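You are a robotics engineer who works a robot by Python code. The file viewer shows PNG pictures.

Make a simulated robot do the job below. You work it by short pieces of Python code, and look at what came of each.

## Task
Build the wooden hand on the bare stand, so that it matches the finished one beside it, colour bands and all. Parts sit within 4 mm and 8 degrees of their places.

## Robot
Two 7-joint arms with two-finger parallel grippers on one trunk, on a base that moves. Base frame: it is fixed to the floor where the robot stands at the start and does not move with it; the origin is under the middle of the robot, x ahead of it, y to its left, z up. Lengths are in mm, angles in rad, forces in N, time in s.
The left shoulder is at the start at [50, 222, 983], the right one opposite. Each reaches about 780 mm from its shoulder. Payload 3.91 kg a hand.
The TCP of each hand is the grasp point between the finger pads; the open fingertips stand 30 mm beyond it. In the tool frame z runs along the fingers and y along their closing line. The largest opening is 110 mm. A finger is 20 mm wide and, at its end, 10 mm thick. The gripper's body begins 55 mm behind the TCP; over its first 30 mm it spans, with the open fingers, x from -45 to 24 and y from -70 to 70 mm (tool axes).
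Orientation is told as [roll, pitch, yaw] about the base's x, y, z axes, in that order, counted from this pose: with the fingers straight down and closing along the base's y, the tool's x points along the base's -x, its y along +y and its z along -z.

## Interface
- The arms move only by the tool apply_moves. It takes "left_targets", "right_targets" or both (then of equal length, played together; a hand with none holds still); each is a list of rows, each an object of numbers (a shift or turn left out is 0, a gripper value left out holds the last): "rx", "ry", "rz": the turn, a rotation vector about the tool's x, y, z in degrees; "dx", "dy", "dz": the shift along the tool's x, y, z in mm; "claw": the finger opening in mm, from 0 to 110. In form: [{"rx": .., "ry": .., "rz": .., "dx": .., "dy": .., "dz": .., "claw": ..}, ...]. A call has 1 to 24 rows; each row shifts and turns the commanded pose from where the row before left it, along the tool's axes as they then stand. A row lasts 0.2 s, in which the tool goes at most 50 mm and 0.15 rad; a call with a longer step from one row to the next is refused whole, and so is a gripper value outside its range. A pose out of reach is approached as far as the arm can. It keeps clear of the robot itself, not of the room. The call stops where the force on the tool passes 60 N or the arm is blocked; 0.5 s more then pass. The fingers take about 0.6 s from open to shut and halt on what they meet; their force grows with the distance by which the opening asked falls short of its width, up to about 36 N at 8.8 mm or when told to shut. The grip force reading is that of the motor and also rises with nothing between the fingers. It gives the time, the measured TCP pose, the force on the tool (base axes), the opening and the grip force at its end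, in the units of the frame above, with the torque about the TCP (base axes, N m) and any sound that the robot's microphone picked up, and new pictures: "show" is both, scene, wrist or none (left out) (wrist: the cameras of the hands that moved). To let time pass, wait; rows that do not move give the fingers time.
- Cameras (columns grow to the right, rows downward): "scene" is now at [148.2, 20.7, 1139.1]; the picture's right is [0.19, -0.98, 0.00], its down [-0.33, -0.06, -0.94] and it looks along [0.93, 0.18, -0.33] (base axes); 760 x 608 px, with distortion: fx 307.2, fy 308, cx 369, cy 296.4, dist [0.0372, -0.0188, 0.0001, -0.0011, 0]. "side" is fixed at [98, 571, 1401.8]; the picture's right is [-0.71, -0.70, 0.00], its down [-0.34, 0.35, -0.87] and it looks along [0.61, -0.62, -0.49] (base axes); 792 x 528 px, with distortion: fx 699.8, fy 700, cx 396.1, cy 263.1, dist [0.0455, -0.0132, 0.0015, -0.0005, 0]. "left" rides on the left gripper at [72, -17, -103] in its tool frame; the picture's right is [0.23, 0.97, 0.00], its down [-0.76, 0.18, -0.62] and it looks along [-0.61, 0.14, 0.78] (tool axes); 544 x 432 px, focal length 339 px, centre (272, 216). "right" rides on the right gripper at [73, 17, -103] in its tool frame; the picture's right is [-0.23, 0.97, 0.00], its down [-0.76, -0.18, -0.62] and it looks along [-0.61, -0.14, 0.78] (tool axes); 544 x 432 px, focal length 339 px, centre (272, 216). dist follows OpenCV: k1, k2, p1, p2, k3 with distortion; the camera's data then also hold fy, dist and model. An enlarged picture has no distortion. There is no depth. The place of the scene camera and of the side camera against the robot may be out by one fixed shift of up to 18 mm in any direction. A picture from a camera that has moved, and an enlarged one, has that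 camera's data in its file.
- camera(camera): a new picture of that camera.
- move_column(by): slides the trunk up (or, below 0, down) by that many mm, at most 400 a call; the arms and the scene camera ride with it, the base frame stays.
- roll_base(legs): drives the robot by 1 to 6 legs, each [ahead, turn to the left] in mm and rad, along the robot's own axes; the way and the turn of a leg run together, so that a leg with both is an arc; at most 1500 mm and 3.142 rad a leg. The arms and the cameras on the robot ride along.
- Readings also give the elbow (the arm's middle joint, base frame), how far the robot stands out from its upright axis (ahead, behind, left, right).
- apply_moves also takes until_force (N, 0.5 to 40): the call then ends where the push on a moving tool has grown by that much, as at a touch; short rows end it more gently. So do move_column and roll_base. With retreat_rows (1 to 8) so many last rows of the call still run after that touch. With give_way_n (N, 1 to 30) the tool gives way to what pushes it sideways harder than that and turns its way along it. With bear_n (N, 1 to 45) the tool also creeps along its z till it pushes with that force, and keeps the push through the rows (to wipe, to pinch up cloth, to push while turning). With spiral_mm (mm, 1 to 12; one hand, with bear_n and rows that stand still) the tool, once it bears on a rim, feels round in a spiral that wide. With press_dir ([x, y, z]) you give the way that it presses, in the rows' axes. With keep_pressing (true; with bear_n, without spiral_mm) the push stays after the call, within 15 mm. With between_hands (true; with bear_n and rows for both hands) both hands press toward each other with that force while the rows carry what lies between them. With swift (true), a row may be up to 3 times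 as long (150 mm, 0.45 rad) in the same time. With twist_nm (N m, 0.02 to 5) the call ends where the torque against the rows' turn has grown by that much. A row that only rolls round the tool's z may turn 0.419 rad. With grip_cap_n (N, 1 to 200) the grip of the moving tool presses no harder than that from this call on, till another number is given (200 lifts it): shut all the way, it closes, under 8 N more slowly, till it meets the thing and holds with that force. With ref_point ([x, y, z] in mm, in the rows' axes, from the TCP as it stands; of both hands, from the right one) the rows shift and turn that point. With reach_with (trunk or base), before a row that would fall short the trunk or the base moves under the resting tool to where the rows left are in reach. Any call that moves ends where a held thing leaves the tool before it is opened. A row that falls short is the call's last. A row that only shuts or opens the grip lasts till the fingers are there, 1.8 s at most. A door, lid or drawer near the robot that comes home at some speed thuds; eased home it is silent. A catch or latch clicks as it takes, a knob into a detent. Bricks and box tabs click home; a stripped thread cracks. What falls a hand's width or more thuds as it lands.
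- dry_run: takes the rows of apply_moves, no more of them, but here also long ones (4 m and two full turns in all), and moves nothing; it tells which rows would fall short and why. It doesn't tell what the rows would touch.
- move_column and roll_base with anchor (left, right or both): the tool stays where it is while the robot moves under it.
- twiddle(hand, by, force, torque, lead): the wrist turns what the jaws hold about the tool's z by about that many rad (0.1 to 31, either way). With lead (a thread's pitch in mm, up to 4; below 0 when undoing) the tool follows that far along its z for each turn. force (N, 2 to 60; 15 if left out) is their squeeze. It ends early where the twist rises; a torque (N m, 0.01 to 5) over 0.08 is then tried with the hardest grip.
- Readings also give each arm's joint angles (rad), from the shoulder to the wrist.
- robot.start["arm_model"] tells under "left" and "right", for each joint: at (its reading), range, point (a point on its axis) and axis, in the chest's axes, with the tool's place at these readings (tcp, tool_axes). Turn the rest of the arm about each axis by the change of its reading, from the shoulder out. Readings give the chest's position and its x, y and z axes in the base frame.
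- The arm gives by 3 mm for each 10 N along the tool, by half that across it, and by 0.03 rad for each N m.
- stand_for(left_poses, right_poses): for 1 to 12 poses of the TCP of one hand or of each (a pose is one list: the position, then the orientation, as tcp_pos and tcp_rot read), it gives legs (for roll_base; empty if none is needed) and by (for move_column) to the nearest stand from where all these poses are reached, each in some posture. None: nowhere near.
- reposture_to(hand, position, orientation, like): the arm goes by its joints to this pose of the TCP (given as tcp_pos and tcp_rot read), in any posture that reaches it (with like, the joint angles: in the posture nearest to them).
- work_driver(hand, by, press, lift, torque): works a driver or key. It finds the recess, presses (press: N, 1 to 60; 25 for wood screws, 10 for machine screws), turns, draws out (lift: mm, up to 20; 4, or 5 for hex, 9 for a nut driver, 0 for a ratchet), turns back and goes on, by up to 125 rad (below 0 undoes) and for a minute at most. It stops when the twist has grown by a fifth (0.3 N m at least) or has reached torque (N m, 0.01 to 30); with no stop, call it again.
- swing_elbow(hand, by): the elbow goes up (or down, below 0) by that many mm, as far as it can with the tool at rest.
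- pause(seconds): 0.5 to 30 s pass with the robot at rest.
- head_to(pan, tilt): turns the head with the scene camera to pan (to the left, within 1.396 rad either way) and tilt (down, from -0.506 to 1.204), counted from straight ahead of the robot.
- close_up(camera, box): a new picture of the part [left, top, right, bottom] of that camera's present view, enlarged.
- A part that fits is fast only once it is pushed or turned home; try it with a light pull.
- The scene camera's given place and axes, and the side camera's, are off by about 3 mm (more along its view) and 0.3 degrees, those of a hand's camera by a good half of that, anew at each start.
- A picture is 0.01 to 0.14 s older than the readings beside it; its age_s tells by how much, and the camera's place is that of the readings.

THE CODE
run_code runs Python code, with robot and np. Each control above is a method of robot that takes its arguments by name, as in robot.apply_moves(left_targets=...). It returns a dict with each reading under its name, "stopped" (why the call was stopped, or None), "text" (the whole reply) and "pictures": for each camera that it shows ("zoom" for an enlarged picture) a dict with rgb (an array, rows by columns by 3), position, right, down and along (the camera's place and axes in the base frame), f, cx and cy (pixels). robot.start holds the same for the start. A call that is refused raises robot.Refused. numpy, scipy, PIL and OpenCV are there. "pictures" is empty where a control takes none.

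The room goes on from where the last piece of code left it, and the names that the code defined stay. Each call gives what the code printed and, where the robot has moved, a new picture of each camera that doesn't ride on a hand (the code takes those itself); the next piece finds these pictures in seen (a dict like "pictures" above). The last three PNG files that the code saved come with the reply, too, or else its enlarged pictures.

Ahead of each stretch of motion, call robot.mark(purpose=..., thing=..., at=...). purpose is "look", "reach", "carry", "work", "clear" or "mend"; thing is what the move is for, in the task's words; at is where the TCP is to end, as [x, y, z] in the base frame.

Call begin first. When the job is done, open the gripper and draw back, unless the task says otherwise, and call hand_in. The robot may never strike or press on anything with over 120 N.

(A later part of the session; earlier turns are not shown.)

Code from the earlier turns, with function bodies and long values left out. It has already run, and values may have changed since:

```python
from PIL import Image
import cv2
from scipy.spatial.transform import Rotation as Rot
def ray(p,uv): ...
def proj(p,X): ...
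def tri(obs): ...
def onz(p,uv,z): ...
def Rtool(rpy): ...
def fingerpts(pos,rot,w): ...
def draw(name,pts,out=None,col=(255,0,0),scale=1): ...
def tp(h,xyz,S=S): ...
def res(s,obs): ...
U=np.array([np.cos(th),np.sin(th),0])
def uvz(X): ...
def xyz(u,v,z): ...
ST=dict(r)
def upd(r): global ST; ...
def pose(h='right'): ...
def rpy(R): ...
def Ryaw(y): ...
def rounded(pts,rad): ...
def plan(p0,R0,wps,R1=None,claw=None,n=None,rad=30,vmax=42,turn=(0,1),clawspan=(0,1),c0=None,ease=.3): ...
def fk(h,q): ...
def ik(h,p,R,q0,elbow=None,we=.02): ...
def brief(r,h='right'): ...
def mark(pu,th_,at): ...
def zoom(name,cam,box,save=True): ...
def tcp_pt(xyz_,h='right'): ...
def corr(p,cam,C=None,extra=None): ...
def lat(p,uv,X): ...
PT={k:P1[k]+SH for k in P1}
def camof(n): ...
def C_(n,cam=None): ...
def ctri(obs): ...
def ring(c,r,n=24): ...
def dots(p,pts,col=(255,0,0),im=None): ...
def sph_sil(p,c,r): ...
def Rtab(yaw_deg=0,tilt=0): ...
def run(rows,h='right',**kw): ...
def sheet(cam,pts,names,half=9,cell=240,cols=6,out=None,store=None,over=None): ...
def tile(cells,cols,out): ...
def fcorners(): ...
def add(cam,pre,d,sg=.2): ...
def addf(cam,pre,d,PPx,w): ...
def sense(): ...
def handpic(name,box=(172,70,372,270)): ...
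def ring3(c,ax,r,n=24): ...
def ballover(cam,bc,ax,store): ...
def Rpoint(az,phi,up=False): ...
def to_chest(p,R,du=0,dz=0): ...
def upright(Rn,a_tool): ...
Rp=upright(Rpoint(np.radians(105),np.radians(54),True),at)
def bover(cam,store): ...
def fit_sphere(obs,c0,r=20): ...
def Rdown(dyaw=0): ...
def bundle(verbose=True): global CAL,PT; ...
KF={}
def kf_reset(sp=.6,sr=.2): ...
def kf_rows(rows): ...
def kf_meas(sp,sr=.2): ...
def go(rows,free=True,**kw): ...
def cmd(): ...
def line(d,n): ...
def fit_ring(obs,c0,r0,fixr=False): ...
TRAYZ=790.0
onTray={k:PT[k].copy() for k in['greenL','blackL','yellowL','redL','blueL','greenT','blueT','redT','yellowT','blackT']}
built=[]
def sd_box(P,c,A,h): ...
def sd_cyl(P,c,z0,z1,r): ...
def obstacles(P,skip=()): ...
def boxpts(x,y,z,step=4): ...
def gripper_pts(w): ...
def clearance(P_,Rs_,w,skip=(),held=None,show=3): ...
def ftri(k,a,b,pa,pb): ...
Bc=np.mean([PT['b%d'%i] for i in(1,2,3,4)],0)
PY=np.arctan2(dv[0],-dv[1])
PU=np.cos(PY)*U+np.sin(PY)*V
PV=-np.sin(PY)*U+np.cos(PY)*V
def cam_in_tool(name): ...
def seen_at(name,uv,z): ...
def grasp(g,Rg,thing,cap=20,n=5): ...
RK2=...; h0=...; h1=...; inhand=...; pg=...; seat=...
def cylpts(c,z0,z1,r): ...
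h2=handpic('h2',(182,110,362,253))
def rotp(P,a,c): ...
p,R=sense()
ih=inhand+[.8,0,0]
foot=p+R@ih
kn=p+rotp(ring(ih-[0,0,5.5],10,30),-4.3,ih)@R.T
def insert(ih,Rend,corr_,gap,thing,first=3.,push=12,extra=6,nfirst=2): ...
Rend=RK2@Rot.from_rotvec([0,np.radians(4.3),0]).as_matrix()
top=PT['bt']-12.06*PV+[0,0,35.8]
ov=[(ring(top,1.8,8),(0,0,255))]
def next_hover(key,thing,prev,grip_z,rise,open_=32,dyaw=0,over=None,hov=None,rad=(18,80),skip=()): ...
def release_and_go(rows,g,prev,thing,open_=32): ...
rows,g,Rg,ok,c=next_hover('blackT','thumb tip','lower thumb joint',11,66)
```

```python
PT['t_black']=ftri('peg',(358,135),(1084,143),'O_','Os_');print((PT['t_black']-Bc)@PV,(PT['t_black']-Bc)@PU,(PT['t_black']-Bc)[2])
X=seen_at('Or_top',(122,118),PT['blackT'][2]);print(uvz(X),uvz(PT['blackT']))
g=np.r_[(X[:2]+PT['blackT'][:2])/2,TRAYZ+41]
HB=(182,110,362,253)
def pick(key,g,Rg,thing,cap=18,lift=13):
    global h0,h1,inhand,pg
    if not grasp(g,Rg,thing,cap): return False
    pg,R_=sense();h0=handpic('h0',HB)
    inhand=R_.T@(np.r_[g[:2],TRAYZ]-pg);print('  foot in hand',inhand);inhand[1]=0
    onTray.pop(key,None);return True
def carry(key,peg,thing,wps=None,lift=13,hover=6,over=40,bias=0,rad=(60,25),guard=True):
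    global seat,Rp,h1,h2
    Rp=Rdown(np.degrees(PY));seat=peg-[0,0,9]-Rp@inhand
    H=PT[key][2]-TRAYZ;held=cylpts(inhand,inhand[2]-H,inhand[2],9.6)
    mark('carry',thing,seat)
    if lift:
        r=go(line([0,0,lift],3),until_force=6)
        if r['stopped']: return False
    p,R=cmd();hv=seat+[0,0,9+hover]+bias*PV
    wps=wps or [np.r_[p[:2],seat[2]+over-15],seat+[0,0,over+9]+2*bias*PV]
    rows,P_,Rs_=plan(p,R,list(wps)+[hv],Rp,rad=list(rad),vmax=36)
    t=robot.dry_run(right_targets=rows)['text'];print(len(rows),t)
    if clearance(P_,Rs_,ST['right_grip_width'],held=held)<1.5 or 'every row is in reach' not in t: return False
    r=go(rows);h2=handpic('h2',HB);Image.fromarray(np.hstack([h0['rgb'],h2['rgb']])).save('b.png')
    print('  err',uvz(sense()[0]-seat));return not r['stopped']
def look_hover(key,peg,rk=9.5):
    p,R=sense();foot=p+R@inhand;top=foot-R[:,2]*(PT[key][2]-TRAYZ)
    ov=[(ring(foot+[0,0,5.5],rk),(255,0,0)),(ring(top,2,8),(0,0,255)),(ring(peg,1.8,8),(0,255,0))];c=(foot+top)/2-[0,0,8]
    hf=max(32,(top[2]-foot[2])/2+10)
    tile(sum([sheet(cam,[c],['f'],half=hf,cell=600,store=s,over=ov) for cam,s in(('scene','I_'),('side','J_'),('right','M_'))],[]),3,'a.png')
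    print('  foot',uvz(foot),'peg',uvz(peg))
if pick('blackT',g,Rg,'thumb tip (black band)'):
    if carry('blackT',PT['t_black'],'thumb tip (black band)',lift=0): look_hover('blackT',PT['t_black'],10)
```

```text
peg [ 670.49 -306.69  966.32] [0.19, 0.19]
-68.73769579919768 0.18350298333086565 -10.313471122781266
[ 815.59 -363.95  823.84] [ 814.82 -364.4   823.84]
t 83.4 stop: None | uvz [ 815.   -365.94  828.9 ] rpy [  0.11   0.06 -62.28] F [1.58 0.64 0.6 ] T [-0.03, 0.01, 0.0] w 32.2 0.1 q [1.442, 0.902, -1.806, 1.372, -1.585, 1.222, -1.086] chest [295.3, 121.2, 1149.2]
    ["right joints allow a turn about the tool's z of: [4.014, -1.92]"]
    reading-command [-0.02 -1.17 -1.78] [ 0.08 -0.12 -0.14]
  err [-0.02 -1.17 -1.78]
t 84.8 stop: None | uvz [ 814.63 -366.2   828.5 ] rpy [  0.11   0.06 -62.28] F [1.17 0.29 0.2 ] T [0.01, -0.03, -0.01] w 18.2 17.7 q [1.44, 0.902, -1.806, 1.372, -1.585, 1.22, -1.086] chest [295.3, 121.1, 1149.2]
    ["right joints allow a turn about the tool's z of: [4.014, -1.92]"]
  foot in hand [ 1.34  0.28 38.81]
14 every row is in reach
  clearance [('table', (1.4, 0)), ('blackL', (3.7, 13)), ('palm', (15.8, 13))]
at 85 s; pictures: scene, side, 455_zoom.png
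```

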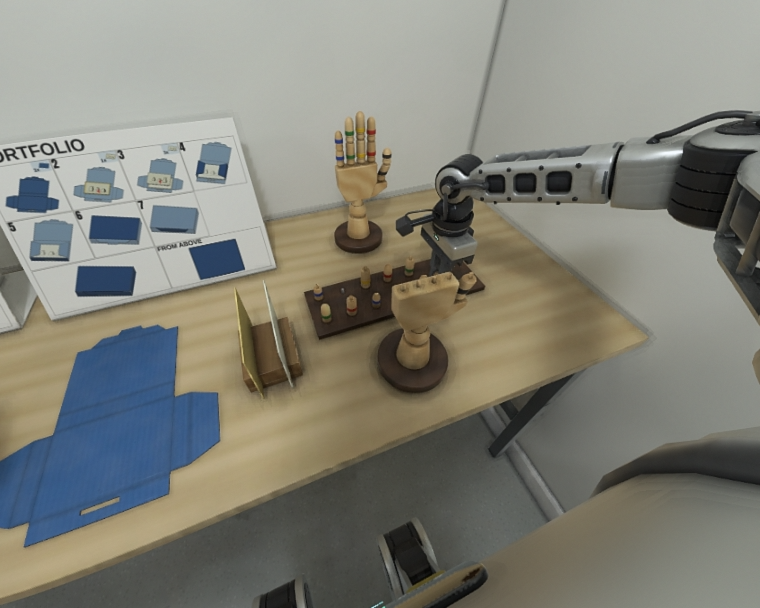

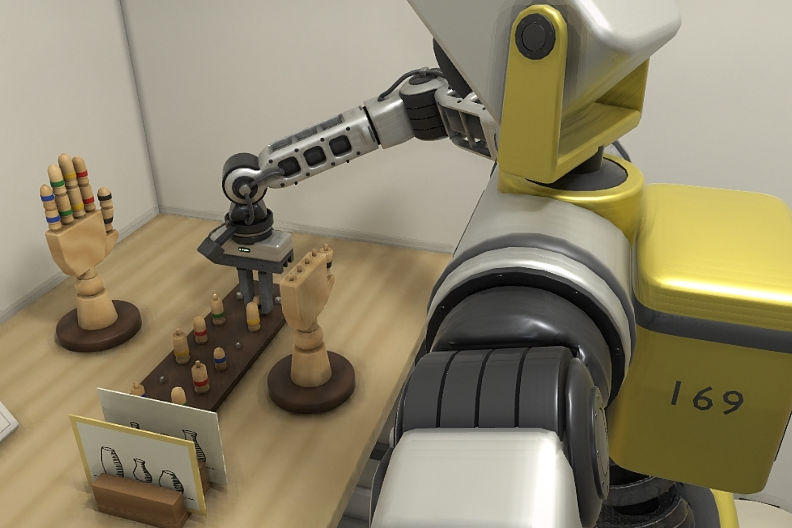

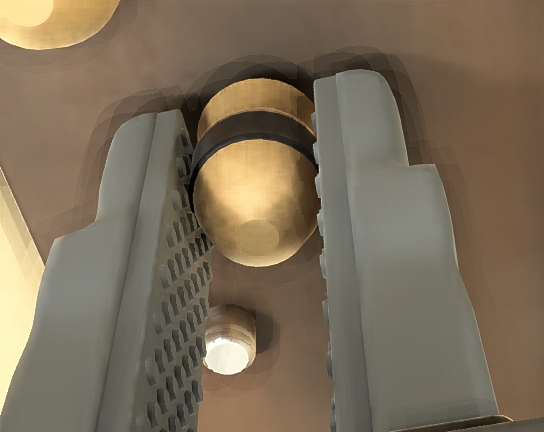

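```python
def lean(key,uv,name='h0'):
    H=PT[key][2]-TRAYZ;o,d=ray(cam_in_tool(name),uv);t=o+d*(inhand[2]-H-o[2])/d[2]
    print('  top in hand',t,'foot',inhand,'lean deg',np.degrees((t[0]-inhand[0])/H));return t
lean('blackT',(258,237))
_ob=obstacles
def obstacles(P,skip=()):
    o=_ob(P,skip);o.pop('table');return o
if carry('blackT',PT['t_black'],'thumb tip (black band)',lift=0): look_hover('blackT',PT['t_black'],10)
```

```text
top in hand [ 2.36 -0.5   4.97] foot [ 1.34  0.   38.81] lean deg 1.7226481310878925
14 every row is in reach
  clearance [('blackL', (3.7, 13)), ('palm', (15.8, 13)), ('yellowT', (21.8, 3))]
t 87.9 stop: None | uvz [ 670.45 -308.61 1011.5 ] rpy [  0.     0.06 -64.34] F [-0.31  0.28 -0.5 ] T [-0.01, 0.01, 0.01] w 18.2 17.2 q [1.813, 1.232, -1.662, 2.157, -1.428, 1.639, -0.607] chest [295.1, 120.9, 1151.1]
    ["right joints allow a turn about the tool's z of: [3.491, -2.269]"]
    reading-command [ 0.66 -1.25  0.25] [ 0.07 -0.06  0.05]
  err [ 0.66 -1.25 15.25]
  foot [ 671.19 -307.9   972.57] peg [ 670.49 -306.69  966.32]
at 88 s; pictures: scene, side, b.png, a.png
```

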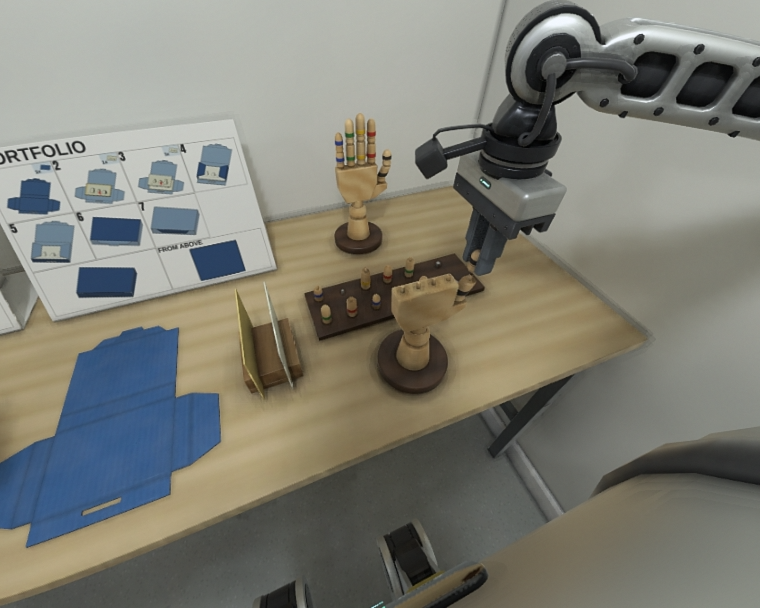

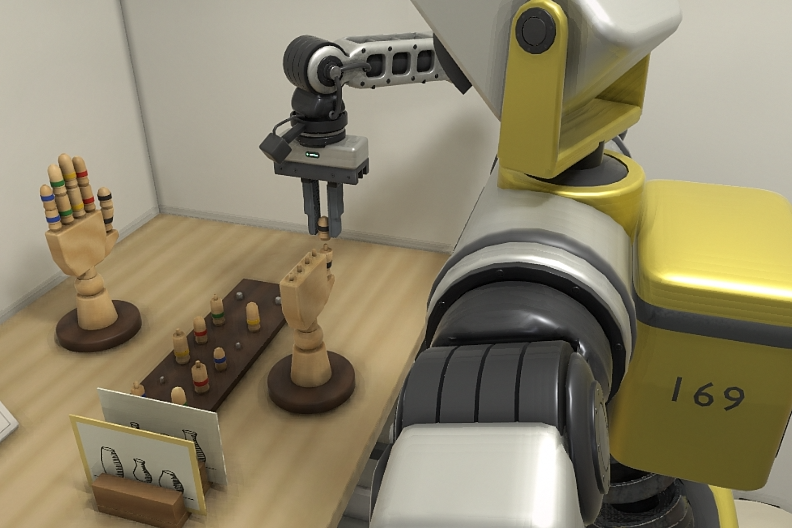

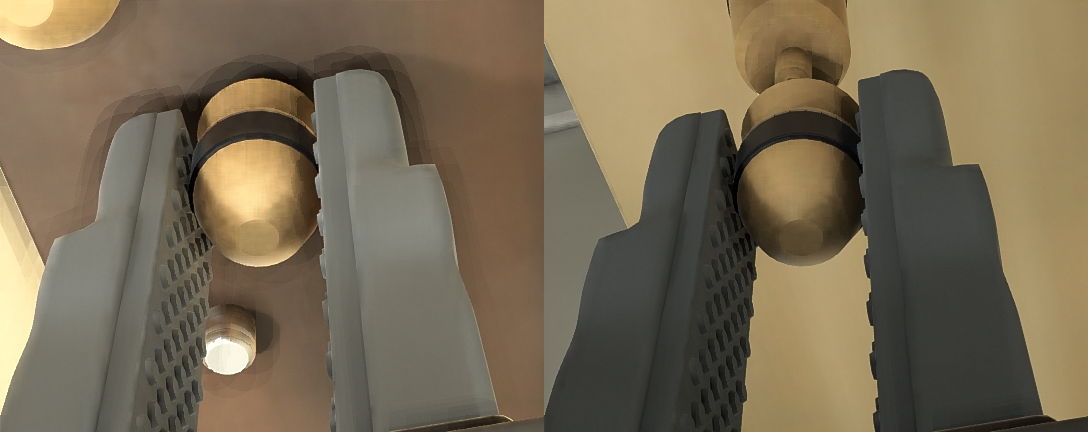

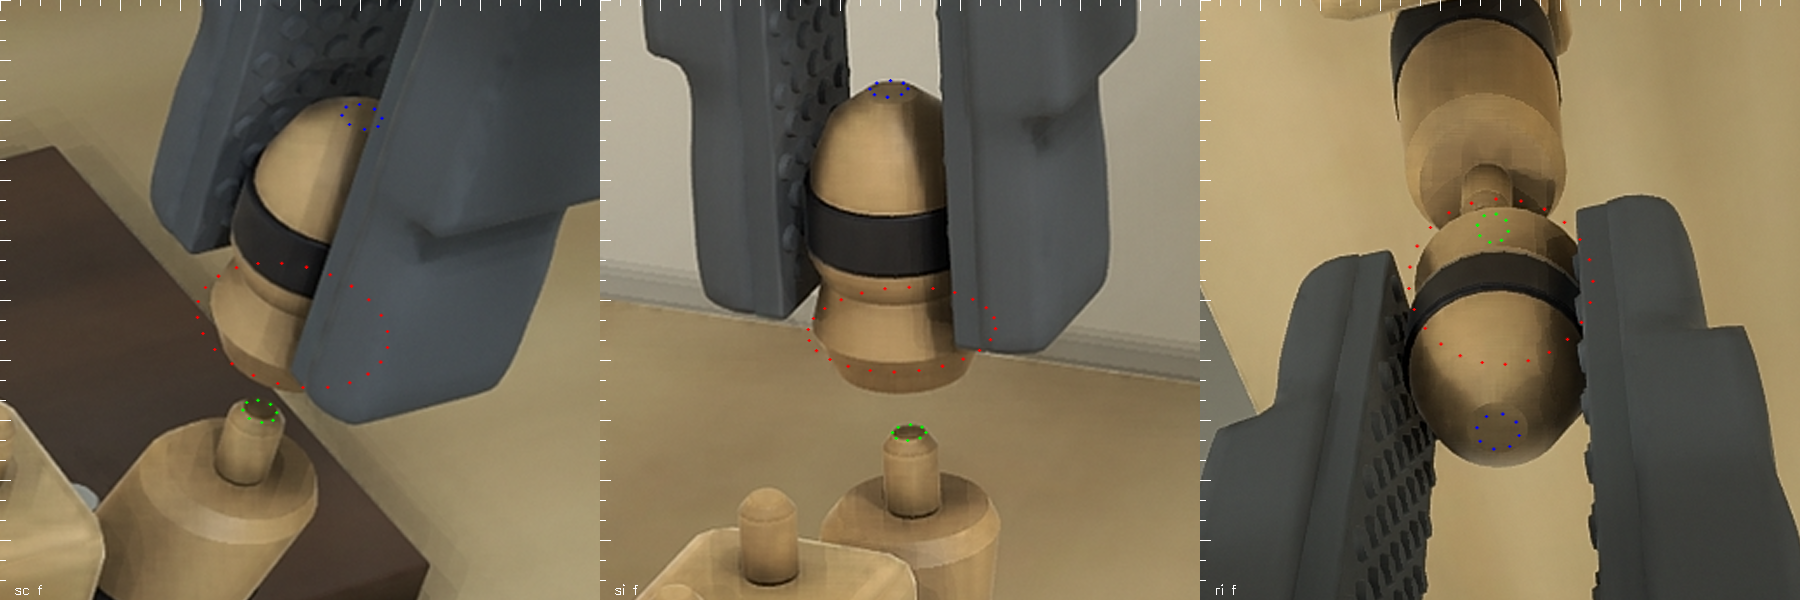

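```python
c,rr,e=fit_ring([('I_f',[(210,295),(221,338),(255,363),(295,375)]),('J_f',[(213,327),(235,352),(280,362),(330,360),(375,346)])],PT['t_black']+[0,0,12],9.3)
print(uvz(c),rr,e,'peg-knob',uvz(PT['t_black']-c))
d=PT['t_black']-c;d[2]=0
p,R=sense();dc=cmd()[0]-p;print('command-reading',uvz(dc))
```

```text
[ 671.5  -309.3   978.21] 9.720226788462412 [ 0.04  0.15 -0.01 -0.3  -0.08  0.06 -0.08  0.01  0.24  0.08] peg-knob [ -1.02   2.61 -11.89]
command-reading [-0.58  1.03 -0.21]
at 88 s; pictures: none, as the robot has not moved
```

```python
def tilt(R,a): return R@Rot.from_rotvec([0,np.radians(a),0]).as_matrix()
ok=insert(inhand+[-1.4,0,0],tilt(Rp,2.2),xyz(-.7,2.1,0),15.3,'thumb tip (black band)',first=2.5);print(ok)
look_hover('blackT',PT['t_black'],9.7)
```

```text
t 90.3 stop: None | uvz [ 670.07 -307.62  994.3 ] rpy [ -0.06   2.01 -64.29] F [-1.9   0.89  7.3 ] T [-0.05, 0.07, -0.03] w 18.3 17.3 q [1.766, 1.257, -1.672, 2.162, -1.452, 1.578, -0.627] chest [293.3, 120.6, 1153.2]
    ["right joints allow a turn about the tool's z of: [3.491, -2.269]", 'heard: snap']
  foot moved [ -1.4    2.26 -17.2 ] of 15.3
True
  foot [ 669.79 -305.63  955.43] peg [ 670.49 -306.69  966.32]
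at 90 s; pictures: scene, side, a.png
```

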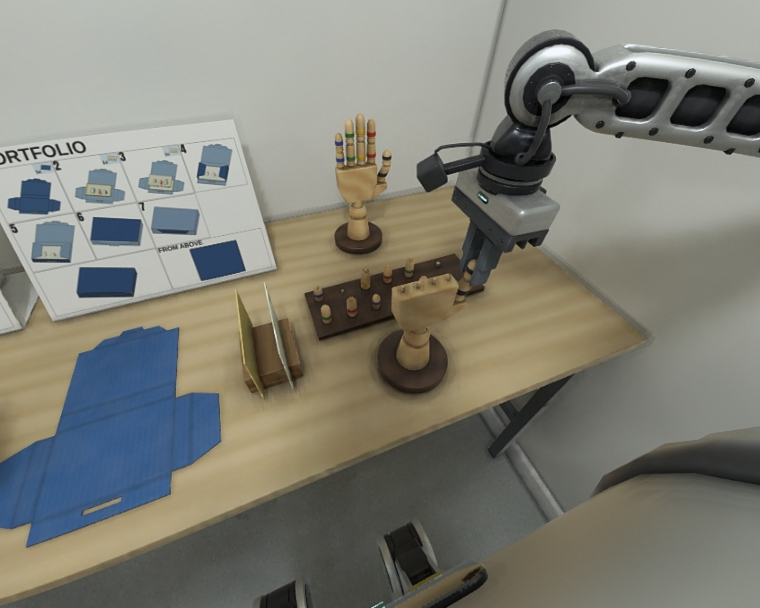

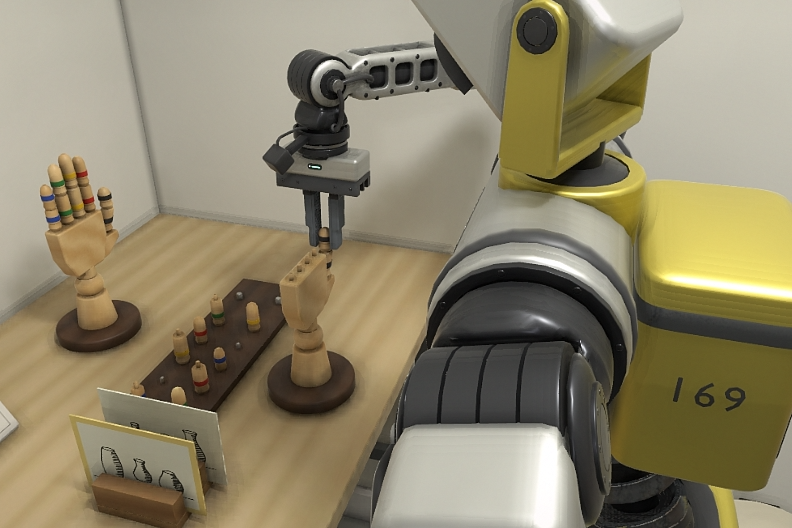

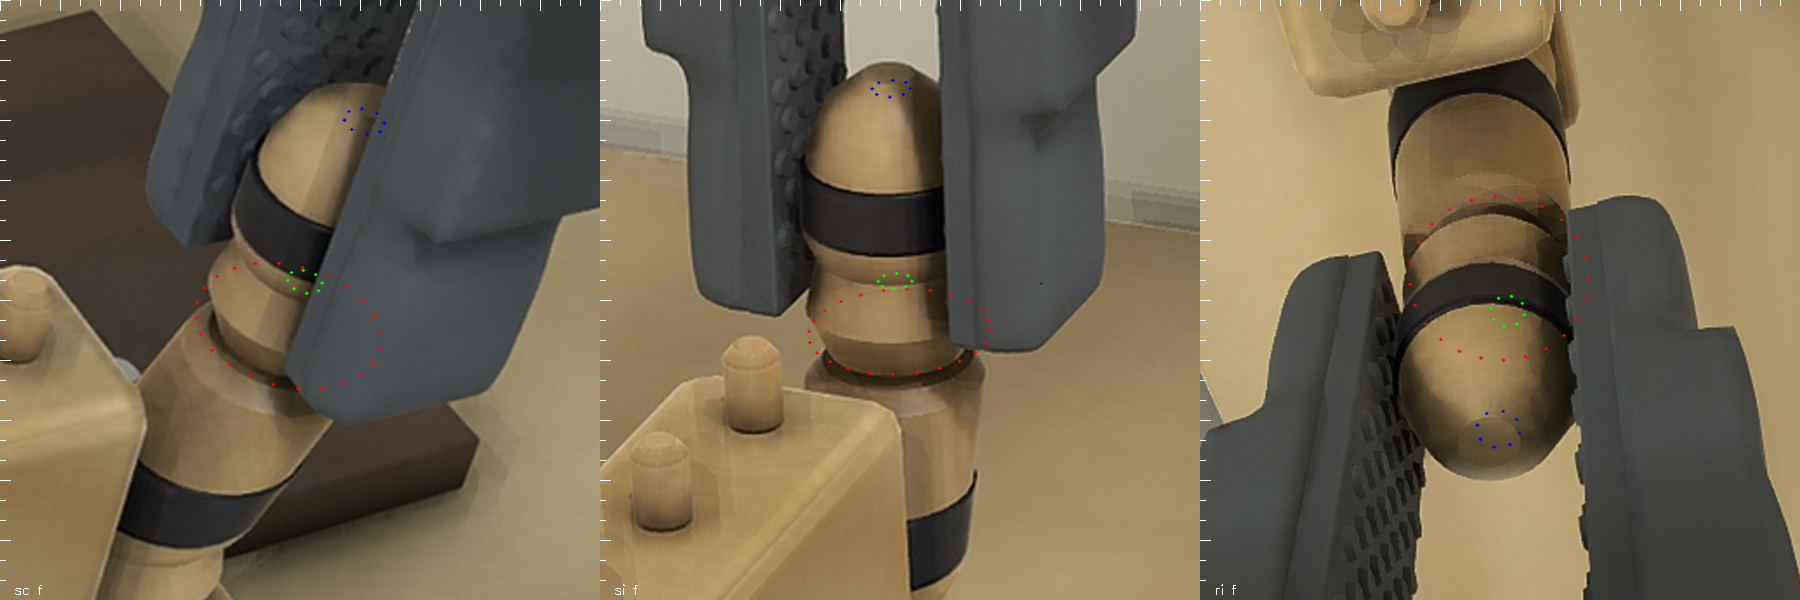

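```python
built.append(('blackT',PT['t_black']-[0,0,9],PT['t_black'][2]+25,10))
def to_part(key,thing,prev,grip_z,rise,skip=(),**kw):
    mark('clear',prev,cmd()[0]+[0,0,rise]);run([dict(claw=32)])
    KF['p']=sense()[0];KF['P'][:3,:]=0;KF['P'][:,:3]=0;KF['P'][:3,:3]=np.eye(3)*.7**2
    rows,g,Rg,ok,c=next_hover(key,thing,prev,grip_z,rise,skip=skip,**kw)
    if not(ok and c>1.5): print('NOT MOVED');return g,Rg
    mark('reach',thing,g);go(rows);print('  elbow',uvz(ST['right_elbow']));return g,Rg
g,Rg=to_part('redL','lower index joint (red band)','thumb tip (black band)',13,58)
tb=PT['t_black']+[0,0,24.8]
tile(sheet('right',[PT['redL']],['top'],store='Or_')+sheet('scene',[tb,PT['b4'],PT['b1']],['peg','b4','b1'],store='O_')+sheet('side',[tb,PT['b4']],['peg','b4'],store='Os_'),6,'a.png')
```

```text
t 91.7 stop: None | uvz [ 670.16 -307.44  994.4 ] rpy [ -0.11   2.12 -64.46] F [ 0.37  0.48 -0.3 ] T [-0.04, 0.0, 0.0] w 32.3 0.0 q [1.766, 1.255, -1.67, 2.164, -1.45, 1.58, -0.623] chest [294.8, 120.1, 1150.8]
    ["right joints allow a turn about the tool's z of: [3.491, -2.269]"]
13 every row is in reach
  clearance [('blackT', (5.3, 0)), ('blackL', (6.5, 0)), ('redL', (10.8, 12))]
t 94.6 stop: None | uvz [ 803.98 -173.71  875.3 ] rpy [ -0.11  -0.06 -62.28] F [1.08 0.11 0.1 ] T [0.02, -0.02, -0.02] w 32.3 0.0 q [1.517, 0.557, -1.763, 1.518, -1.604, 1.349, -0.599] chest [295.6, 121.4, 1147.7]
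    ["right joints allow a turn about the tool's z of: [3.491, -2.269]"]
    reading-command [ 1.33 -0.12 -4.41] [-0.04  0.12 -0.12]
  elbow [ 630.49 -394.48 1130.5 ]
at 95 s; pictures: scene, side, a.png
```

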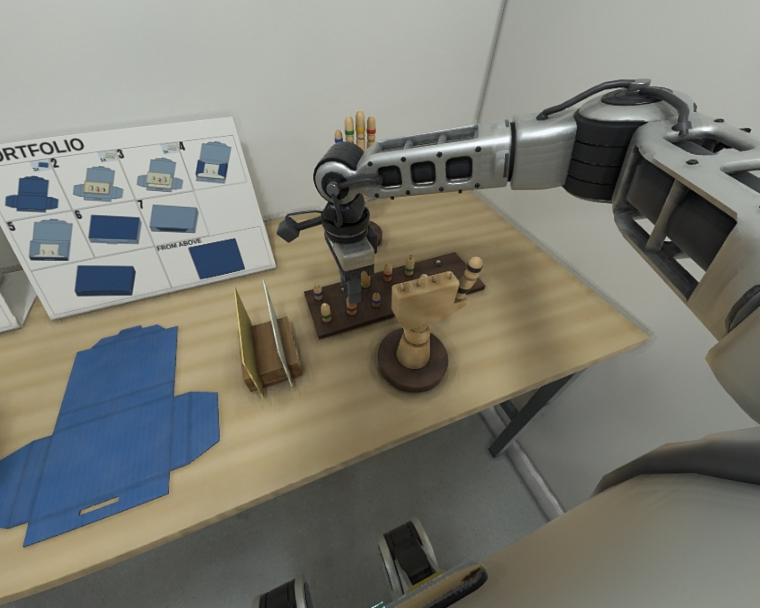

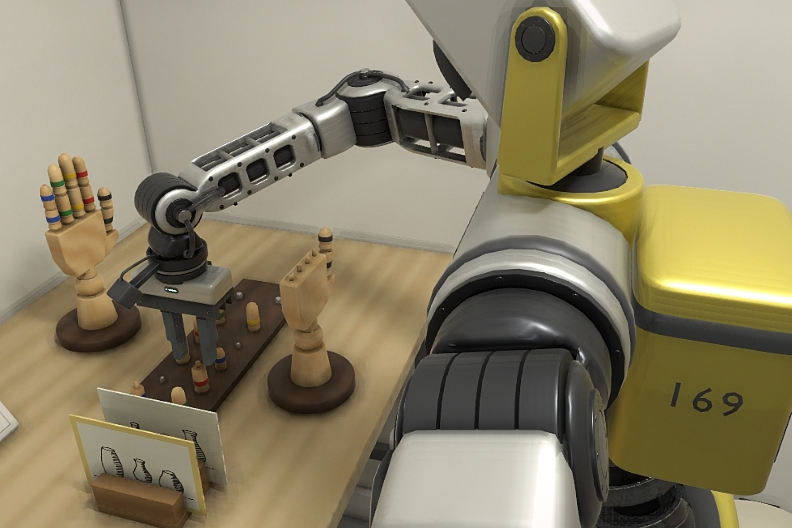

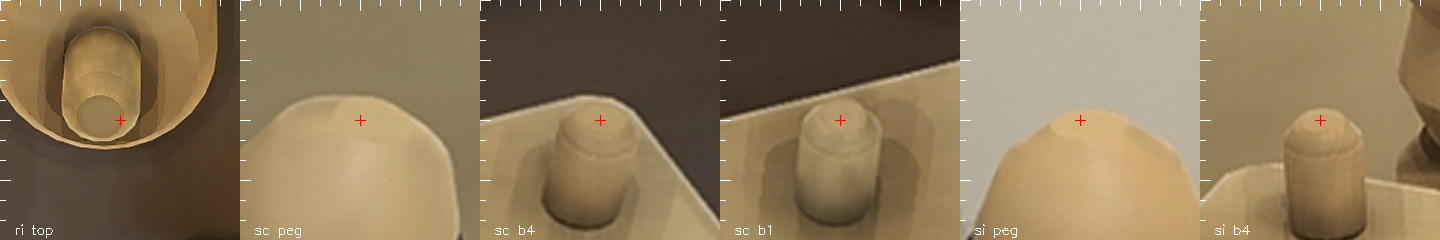

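```python
KF['p']=sense()[0]*.75+KF['p']*.25;KF['p'][2]=sense()[0][2]
def aim(key,uv,grip_z):
    X=seen_at('Or_top',uv,PT[key][2])+.4*U;print('  hand cam',uvz(X),'fixed',uvz(PT[key]))
    return np.r_[.6*X[:2]+.4*PT[key][:2],TRAYZ+grip_z+30]
g=aim('redL',(100,117),13)
pick('redL',g,Rg,'lower index joint (red band)',cap=26)
def top_cell(key,name='h0'):
    H=PT[key][2]-TRAYZ;c=cam_in_tool(name);im=dots(c,ring(inhand-[0,.45,H],1.8,8),(0,0,255));dots(c,ring(inhand-[0,.45,5.5],9,30),(255,0,0),im)
    Image.fromarray(cv2.resize(im,None,fx=2,fy=2,interpolation=cv2.INTER_CUBIC)).save('b.png')
top_cell('redL')
```

```text
hand cam [ 801.68 -172.93  840.89] fixed [ 802.44 -173.33  840.89]
t 95.8 stop: None | uvz [ 801.11 -173.79  833.3 ] rpy [ -0.11  -0.06 -62.28] F [-0.11 -1.07  0.4 ] T [0.01, 0.02, 0.02] w 32.3 0.1 q [1.442, 0.541, -1.792, 1.484, -1.658, 1.276, -0.6] chest [295.6, 121.4, 1147.6]
    ["right joints allow a turn about the tool's z of: [3.665, -2.269]"]
    reading-command [-1.04 -0.8   0.89] [-0.06  0.1  -0.12]
  err [-1.04 -0.8   0.89]
t 97.0 stop: None | uvz [ 801.34 -173.79  833.6 ] rpy [  0.4   -0.11 -61.88] F [ 1.68 -0.89  0.  ] T [0.01, -0.07, 0.02] w 17.6 21.4 q [1.443, 0.543, -1.792, 1.491, -1.667, 1.272, -0.6] chest [295.8, 121.4, 1147.6]
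    ["right joints allow a turn about the tool's z of: [3.665, -2.269]"]
  foot in hand [ 0.9  -0.04 43.38]
at 97 s; pictures: scene, side, b.png
```

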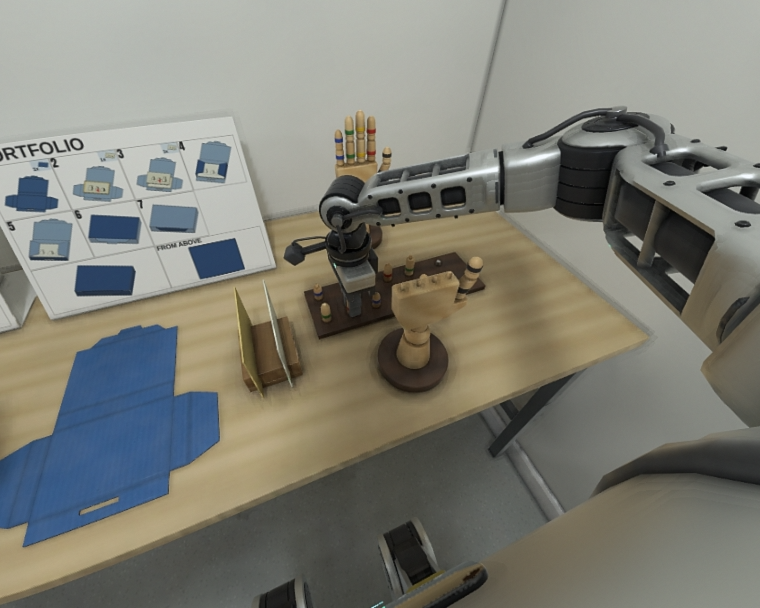

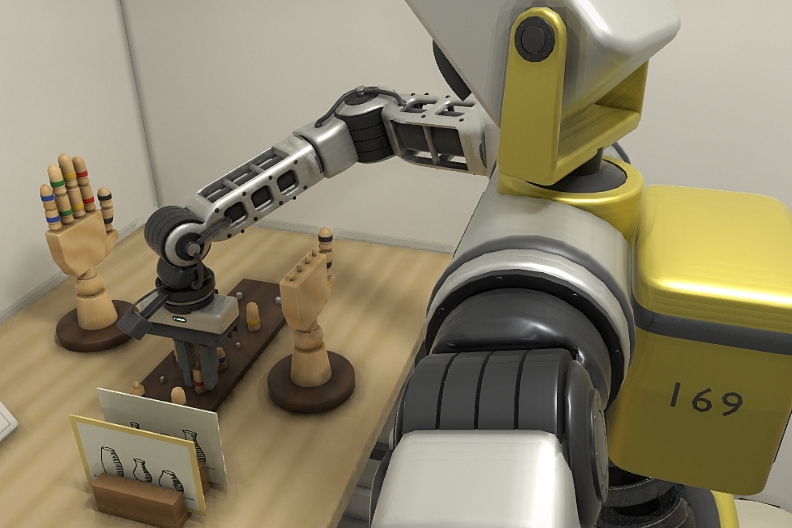

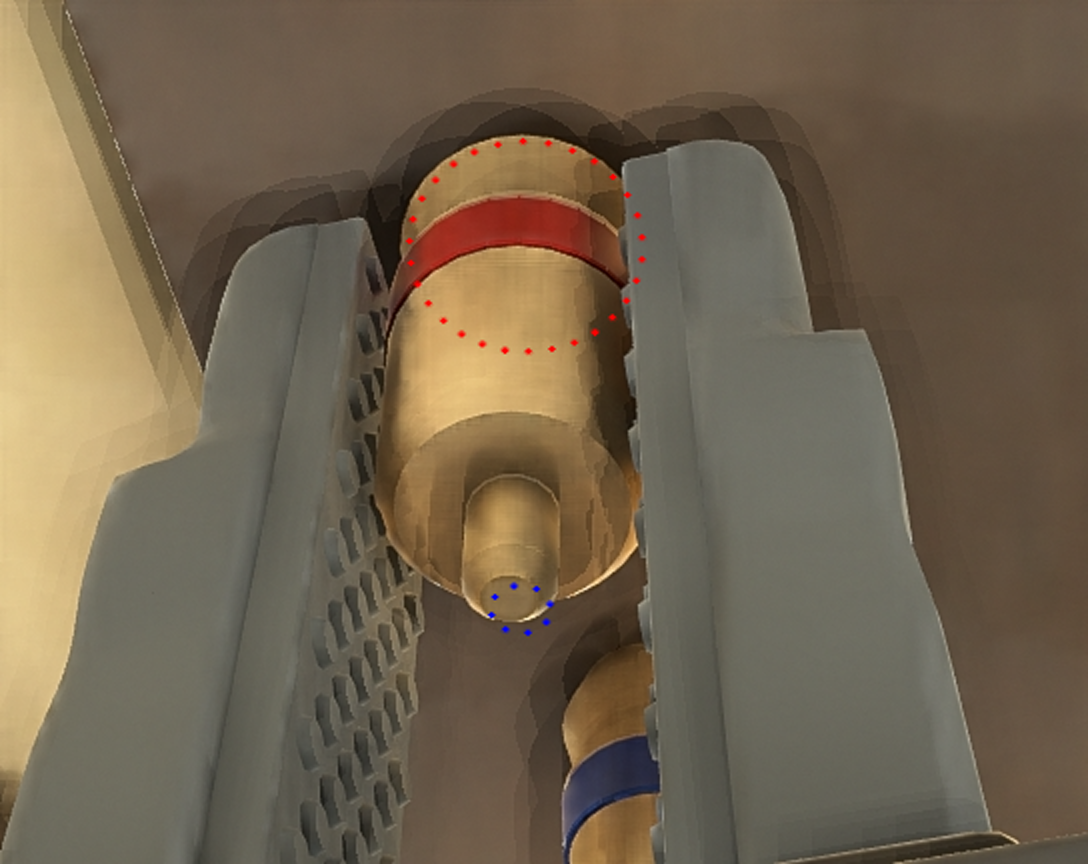

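```python
inhand=inhand+[.3,0,0]
if carry('redL',PT['b4'],'lower index joint (red band)',over=35): look_hover('redL',PT['b4'],9.2)
```

```text
t 98.1 stop: None | uvz [ 801.02 -173.74  846.5 ] rpy [  0.11  -0.06 -61.82] F [-0.45  0.01 -0.4 ] T [-0.02, 0.01, -0.02] w 17.6 21.7 q [1.464, 0.552, -1.782, 1.51, -1.649, 1.299, -0.597] chest [295.7, 121.3, 1147.6]
    ["right joints allow a turn about the tool's z of: [3.491, -2.269]"]
    reading-command [-0.47  0.06 -0.34] [ 0.01 -0.12  0.38]
14 every row is in reach
  clearance [('pegs', (7.8, 13)), ('palm', (14.9, 13)), ('blackT', (16.1, 13))]
t 101.3 stop: None | uvz [ 670.7  -272.34 1026.5 ] rpy [ -0.23   0.17 -64.29] F [ 0.44 -0.23 -0.2 ] T [-0.01, -0.02, 0.02] w 17.6 21.5 q [1.824, 1.115, -1.59, 2.155, -1.36, 1.681, -0.482] chest [294.6, 119.7, 1143.9]
    ["right joints allow a turn about the tool's z of: [3.491, -2.443]"]
    reading-command [-0.99  0.06  0.37] [0.14 0.18 0.11]
  err [-0.99  0.06 15.37]
  foot [ 670.56 -270.88  982.94] peg [ 671.69 -271.05  976.57]
at 101 s; pictures: scene, side, b.png, a.png
```

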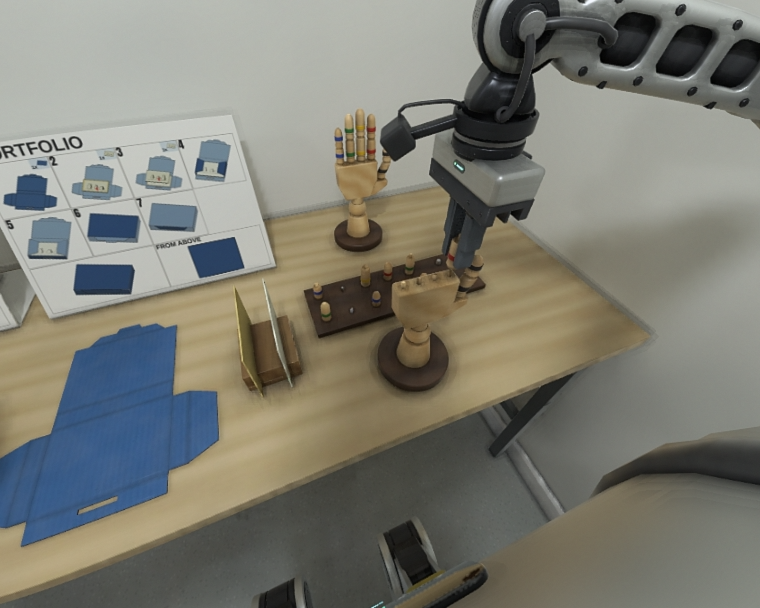

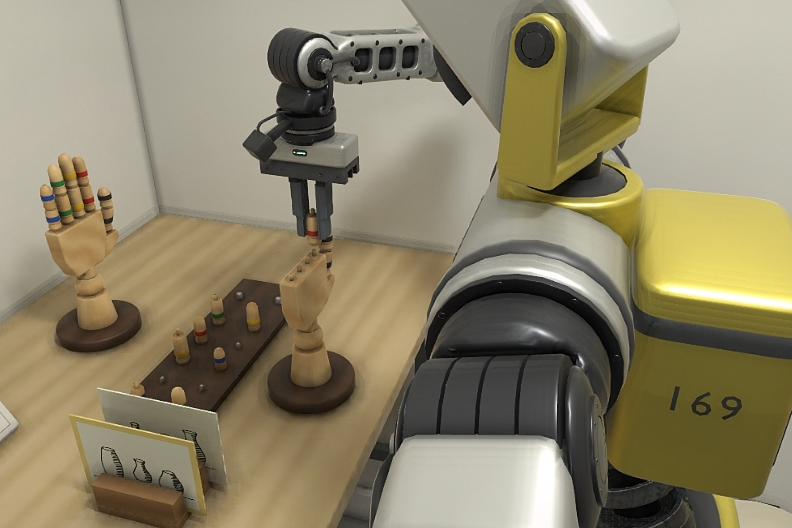

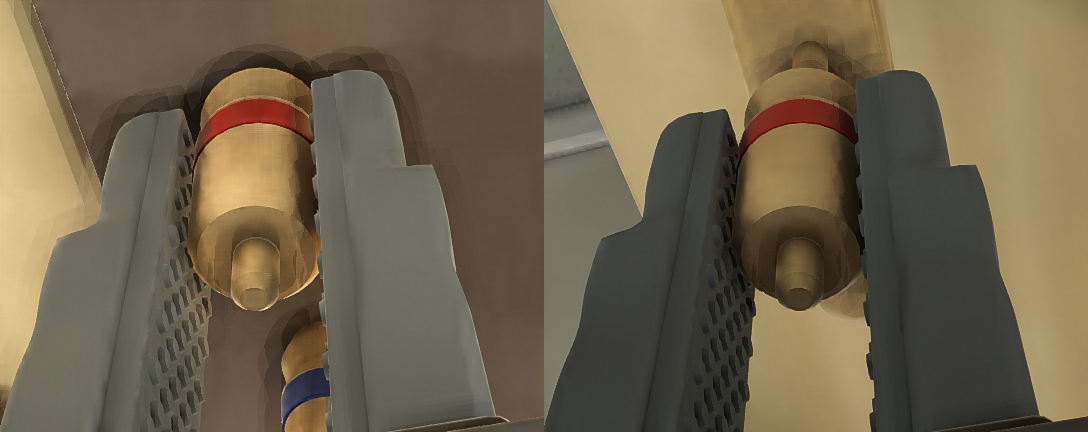

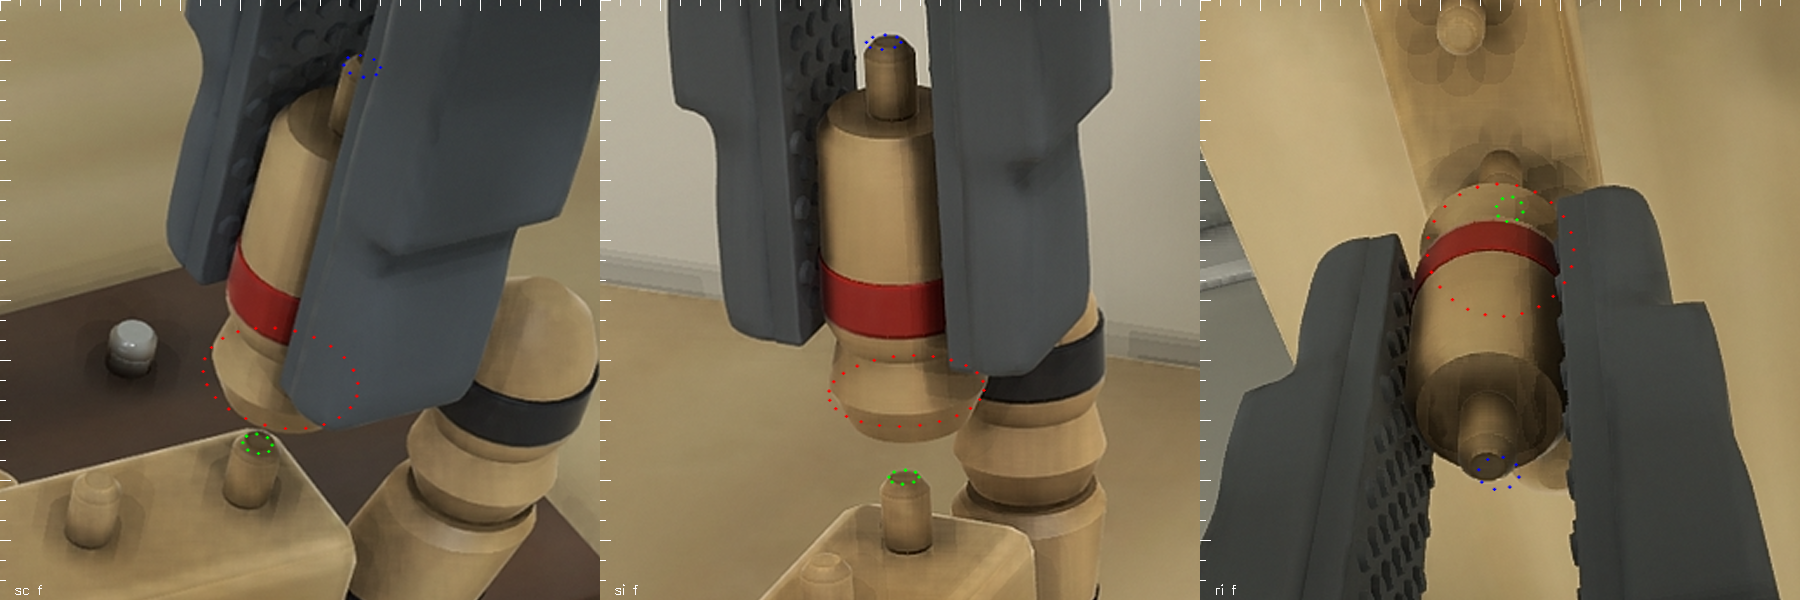

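```python
def correction(peg,sc,sd,r0=9.2):
    c,rr,e=fit_ring([('I_f',sc),('J_f',sd)],peg+[0,0,12],r0);d=peg-c;dc=cmd()[0]-sense()[0]
    print('  knob',uvz(c),round(rr,2),np.abs(e).max().round(2),'peg-knob',uvz(d),'command-reading',uvz(dc))
    gap=-d[2]-6.0+9;d=d-.5*dc;d[2]=0;return d,gap,c
d,gap,c=correction(PT['b4'],[(212,357),(222,385),(250,402),(285,411)],[(230,382),(250,403),(290,412),(340,409),(380,392)])
if np.linalg.norm(d)<3:
    ok=insert(inhand,Rp,d,gap,'lower index joint (red band)',first=2.5,push=10);print(ok)
    look_hover('redL',PT['b4'],9.2)
```

```text
knob [ 671.02 -272.8   989.38] 9.49 0.8 peg-knob [  0.68   1.75 -12.82] command-reading [ 0.93 -0.1  -0.33]
t 103.0 stop: stopped in row 6 (right hand): the force on the tool changed by as much as was asked; the commanded pose now lies on the row's line, as far along as the tool got | uvz [ 672.49 -270.   1018.7 ] rpy [  0.29   0.06 -64.34] F [ 0.44 -0.46  1.5 ] T [-0.01, 0.01, -0.02] w 17.6 21.6 q [1.801, 1.107, -1.595, 2.157, -1.386, 1.662, -0.473] chest [294.5, 119.8, 1143.8]
    ["right joints allow a turn about the tool's z of: [3.491, -2.443]", "stopped in row 6 (right hand): the force on the tool changed by as much as was asked; the commanded pose now lies on the row's line, as far along as the tool got"]
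  foot moved [ 2.8   2.19 -7.61] of 15.818180802284246
False
  foot [ 673.37 -268.69  975.34] peg [ 671.69 -271.05  976.57]
at 103 s; pictures: scene, side, a.png
```

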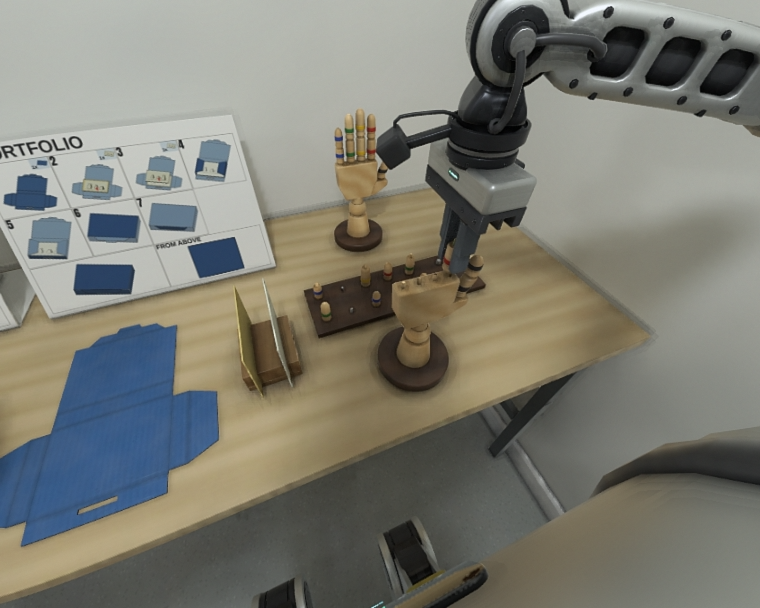

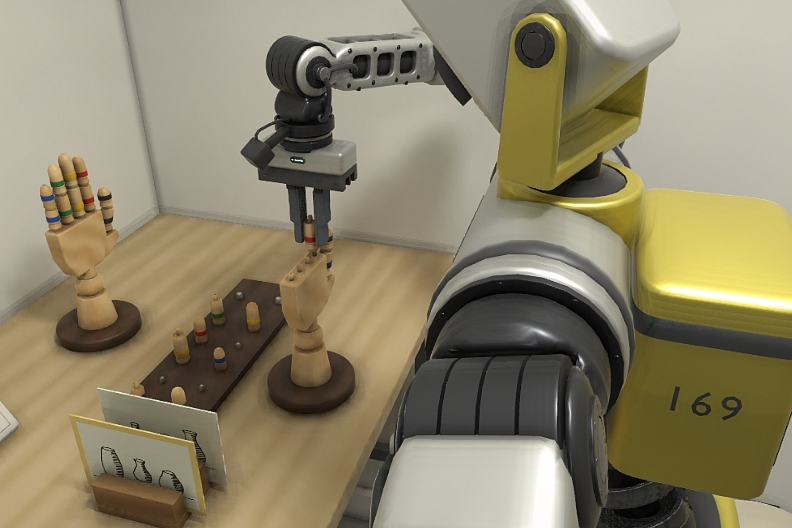

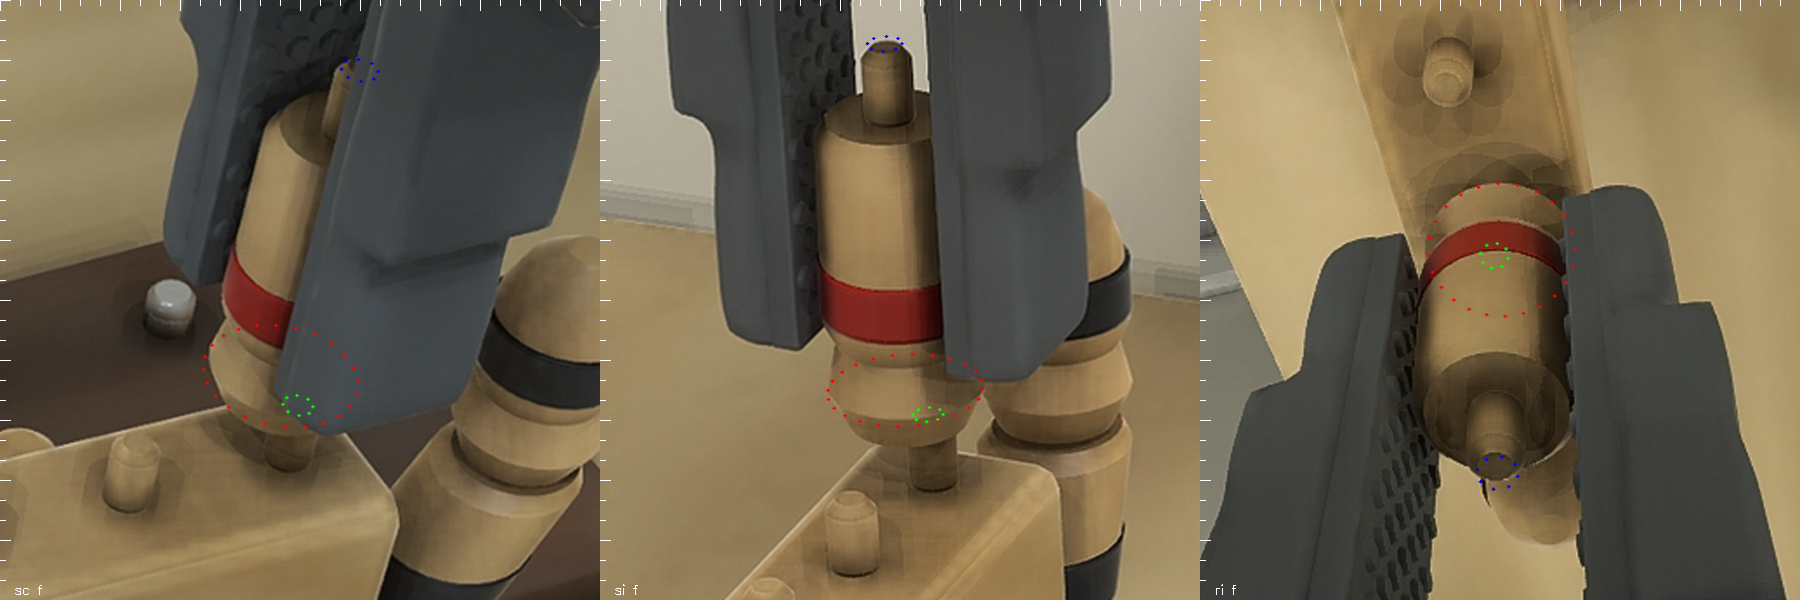

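```python
d,gap,c=correction(PT['b4'],[(208,360),(218,388),(246,405),(280,413)],[(229,387),(250,408),(290,417),(340,414),(378,397)],9.5)
X,e=tri([(C_('I_f'),(287,458)),(C_('J_f'),(333,481))]);print(uvz(X),e)
tile(sheet('scene',[PT['b3'],PT['b1']],['b3','b1'],store='O_')+sheet('side',[PT['b3'],PT['b1']],['b3','b1'],store='Os_'),4,'a.png')
```

```text
knob [ 673.61 -270.02  981.41] 9.47 0.96 peg-knob [-1.92 -1.03 -4.84] command-reading [0. 0. 0.]
[ 671.96 -271.84  967.09] [0.08, 0.08]
at 103 s; pictures: a.png
```

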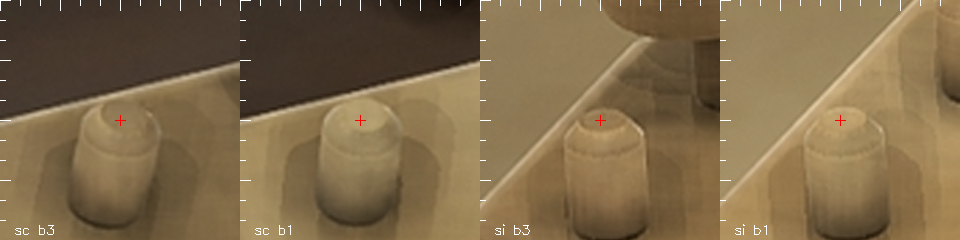

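```python
def footnow():
    p,R=sense();return p+R@inhand
def finish(ft,peg,gap,thing,push=10,extra=5.5):
    """ft: where the foot should read (x,y); gap: way down to the seat"""
    e=ft-footnow();e[2]=0;print('  left over',uvz(e))
    if np.linalg.norm(e)<.6: e*=0
    rows=line(e+[0,0,-1],1)+line([0,0,-(gap-2)],int(np.ceil((gap-2)/3.5)))+line([0,0,-(1+extra)],5)
    f0=footnow();r=run(rows,until_force=push);kf_rows(rows)
    if r['stopped']: KF['p']=sense()[0]
    else: KF['p'][:2]=sense()[0][:2]
    KF['P'][:3,:]=0;KF['P'][:,:3]=0;KF['P'][:3,:3]=np.eye(3)*.7**2
    print('  foot moved',uvz(footnow()-f0),'of',gap);return 'snap' in r['text']
ft=footnow()+xyz(-1.85,-1.2,0)
mark('mend','lower index joint (red band)',cmd()[0]+xyz(-1.85,-1.2,-9))
go(line(xyz(-1.85,-1.2,1.0),2))
e=ft-footnow();print(uvz(e))
if np.linalg.norm(e[:2])<1.6:
    print(finish(ft,PT['b4'],9-e[2],'lower index joint (red band)'))
look_hover('redL',PT['b4'],9.5)
```

```text
t 103.6 stop: None | uvz [ 671.7  -271.29 1019.8 ] rpy [  0.17   0.06 -64.34] F [ 0.17 -0.54  0.3 ] T [0.01, -0.02, -0.03] w 17.6 21.4 q [1.803, 1.114, -1.593, 2.162, -1.382, 1.665, -0.475] chest [294.6, 119.7, 1143.8]
    ["right joints allow a turn about the tool's z of: [3.491, -2.443]"]
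    reading-command [-0.33 -0.44 -0.2 ] [ 0.02 -0.13  0.12]
[ 0.43  0.48 -0.79]
  left over [0.43 0.48 0.  ]
t 105.9 stop: stopped in row 9 (right hand): the force on the tool changed by as much as was asked; the commanded pose now lies on the row's line, as far along as the tool got | uvz [ 671.3  -271.41 1010.7 ] rpy [  0.17   0.06 -64.34] F [-0.23 -0.44  1.1 ] T [0.02, 0.0, -0.02] w 17.6 21.0 q [1.778, 1.119, -1.6, 2.171, -1.408, 1.646, -0.475] chest [294.6, 119.8, 1143.8]
    ["right joints allow a turn about the tool's z of: [3.491, -2.443]", 'heard: snap', "stopped in row 9 (right hand): the force on the tool changed by as much as was asked; the commanded pose now lies on the row's line, as far along as the tool got"]
  foot moved [ 0.28 -0.14 -8.92] of 9.794848374111439
True
  foot [ 671.36 -270.51  967.21] peg [ 671.69 -271.05  976.57]
at 106 s; pictures: scene, side, a.png
```

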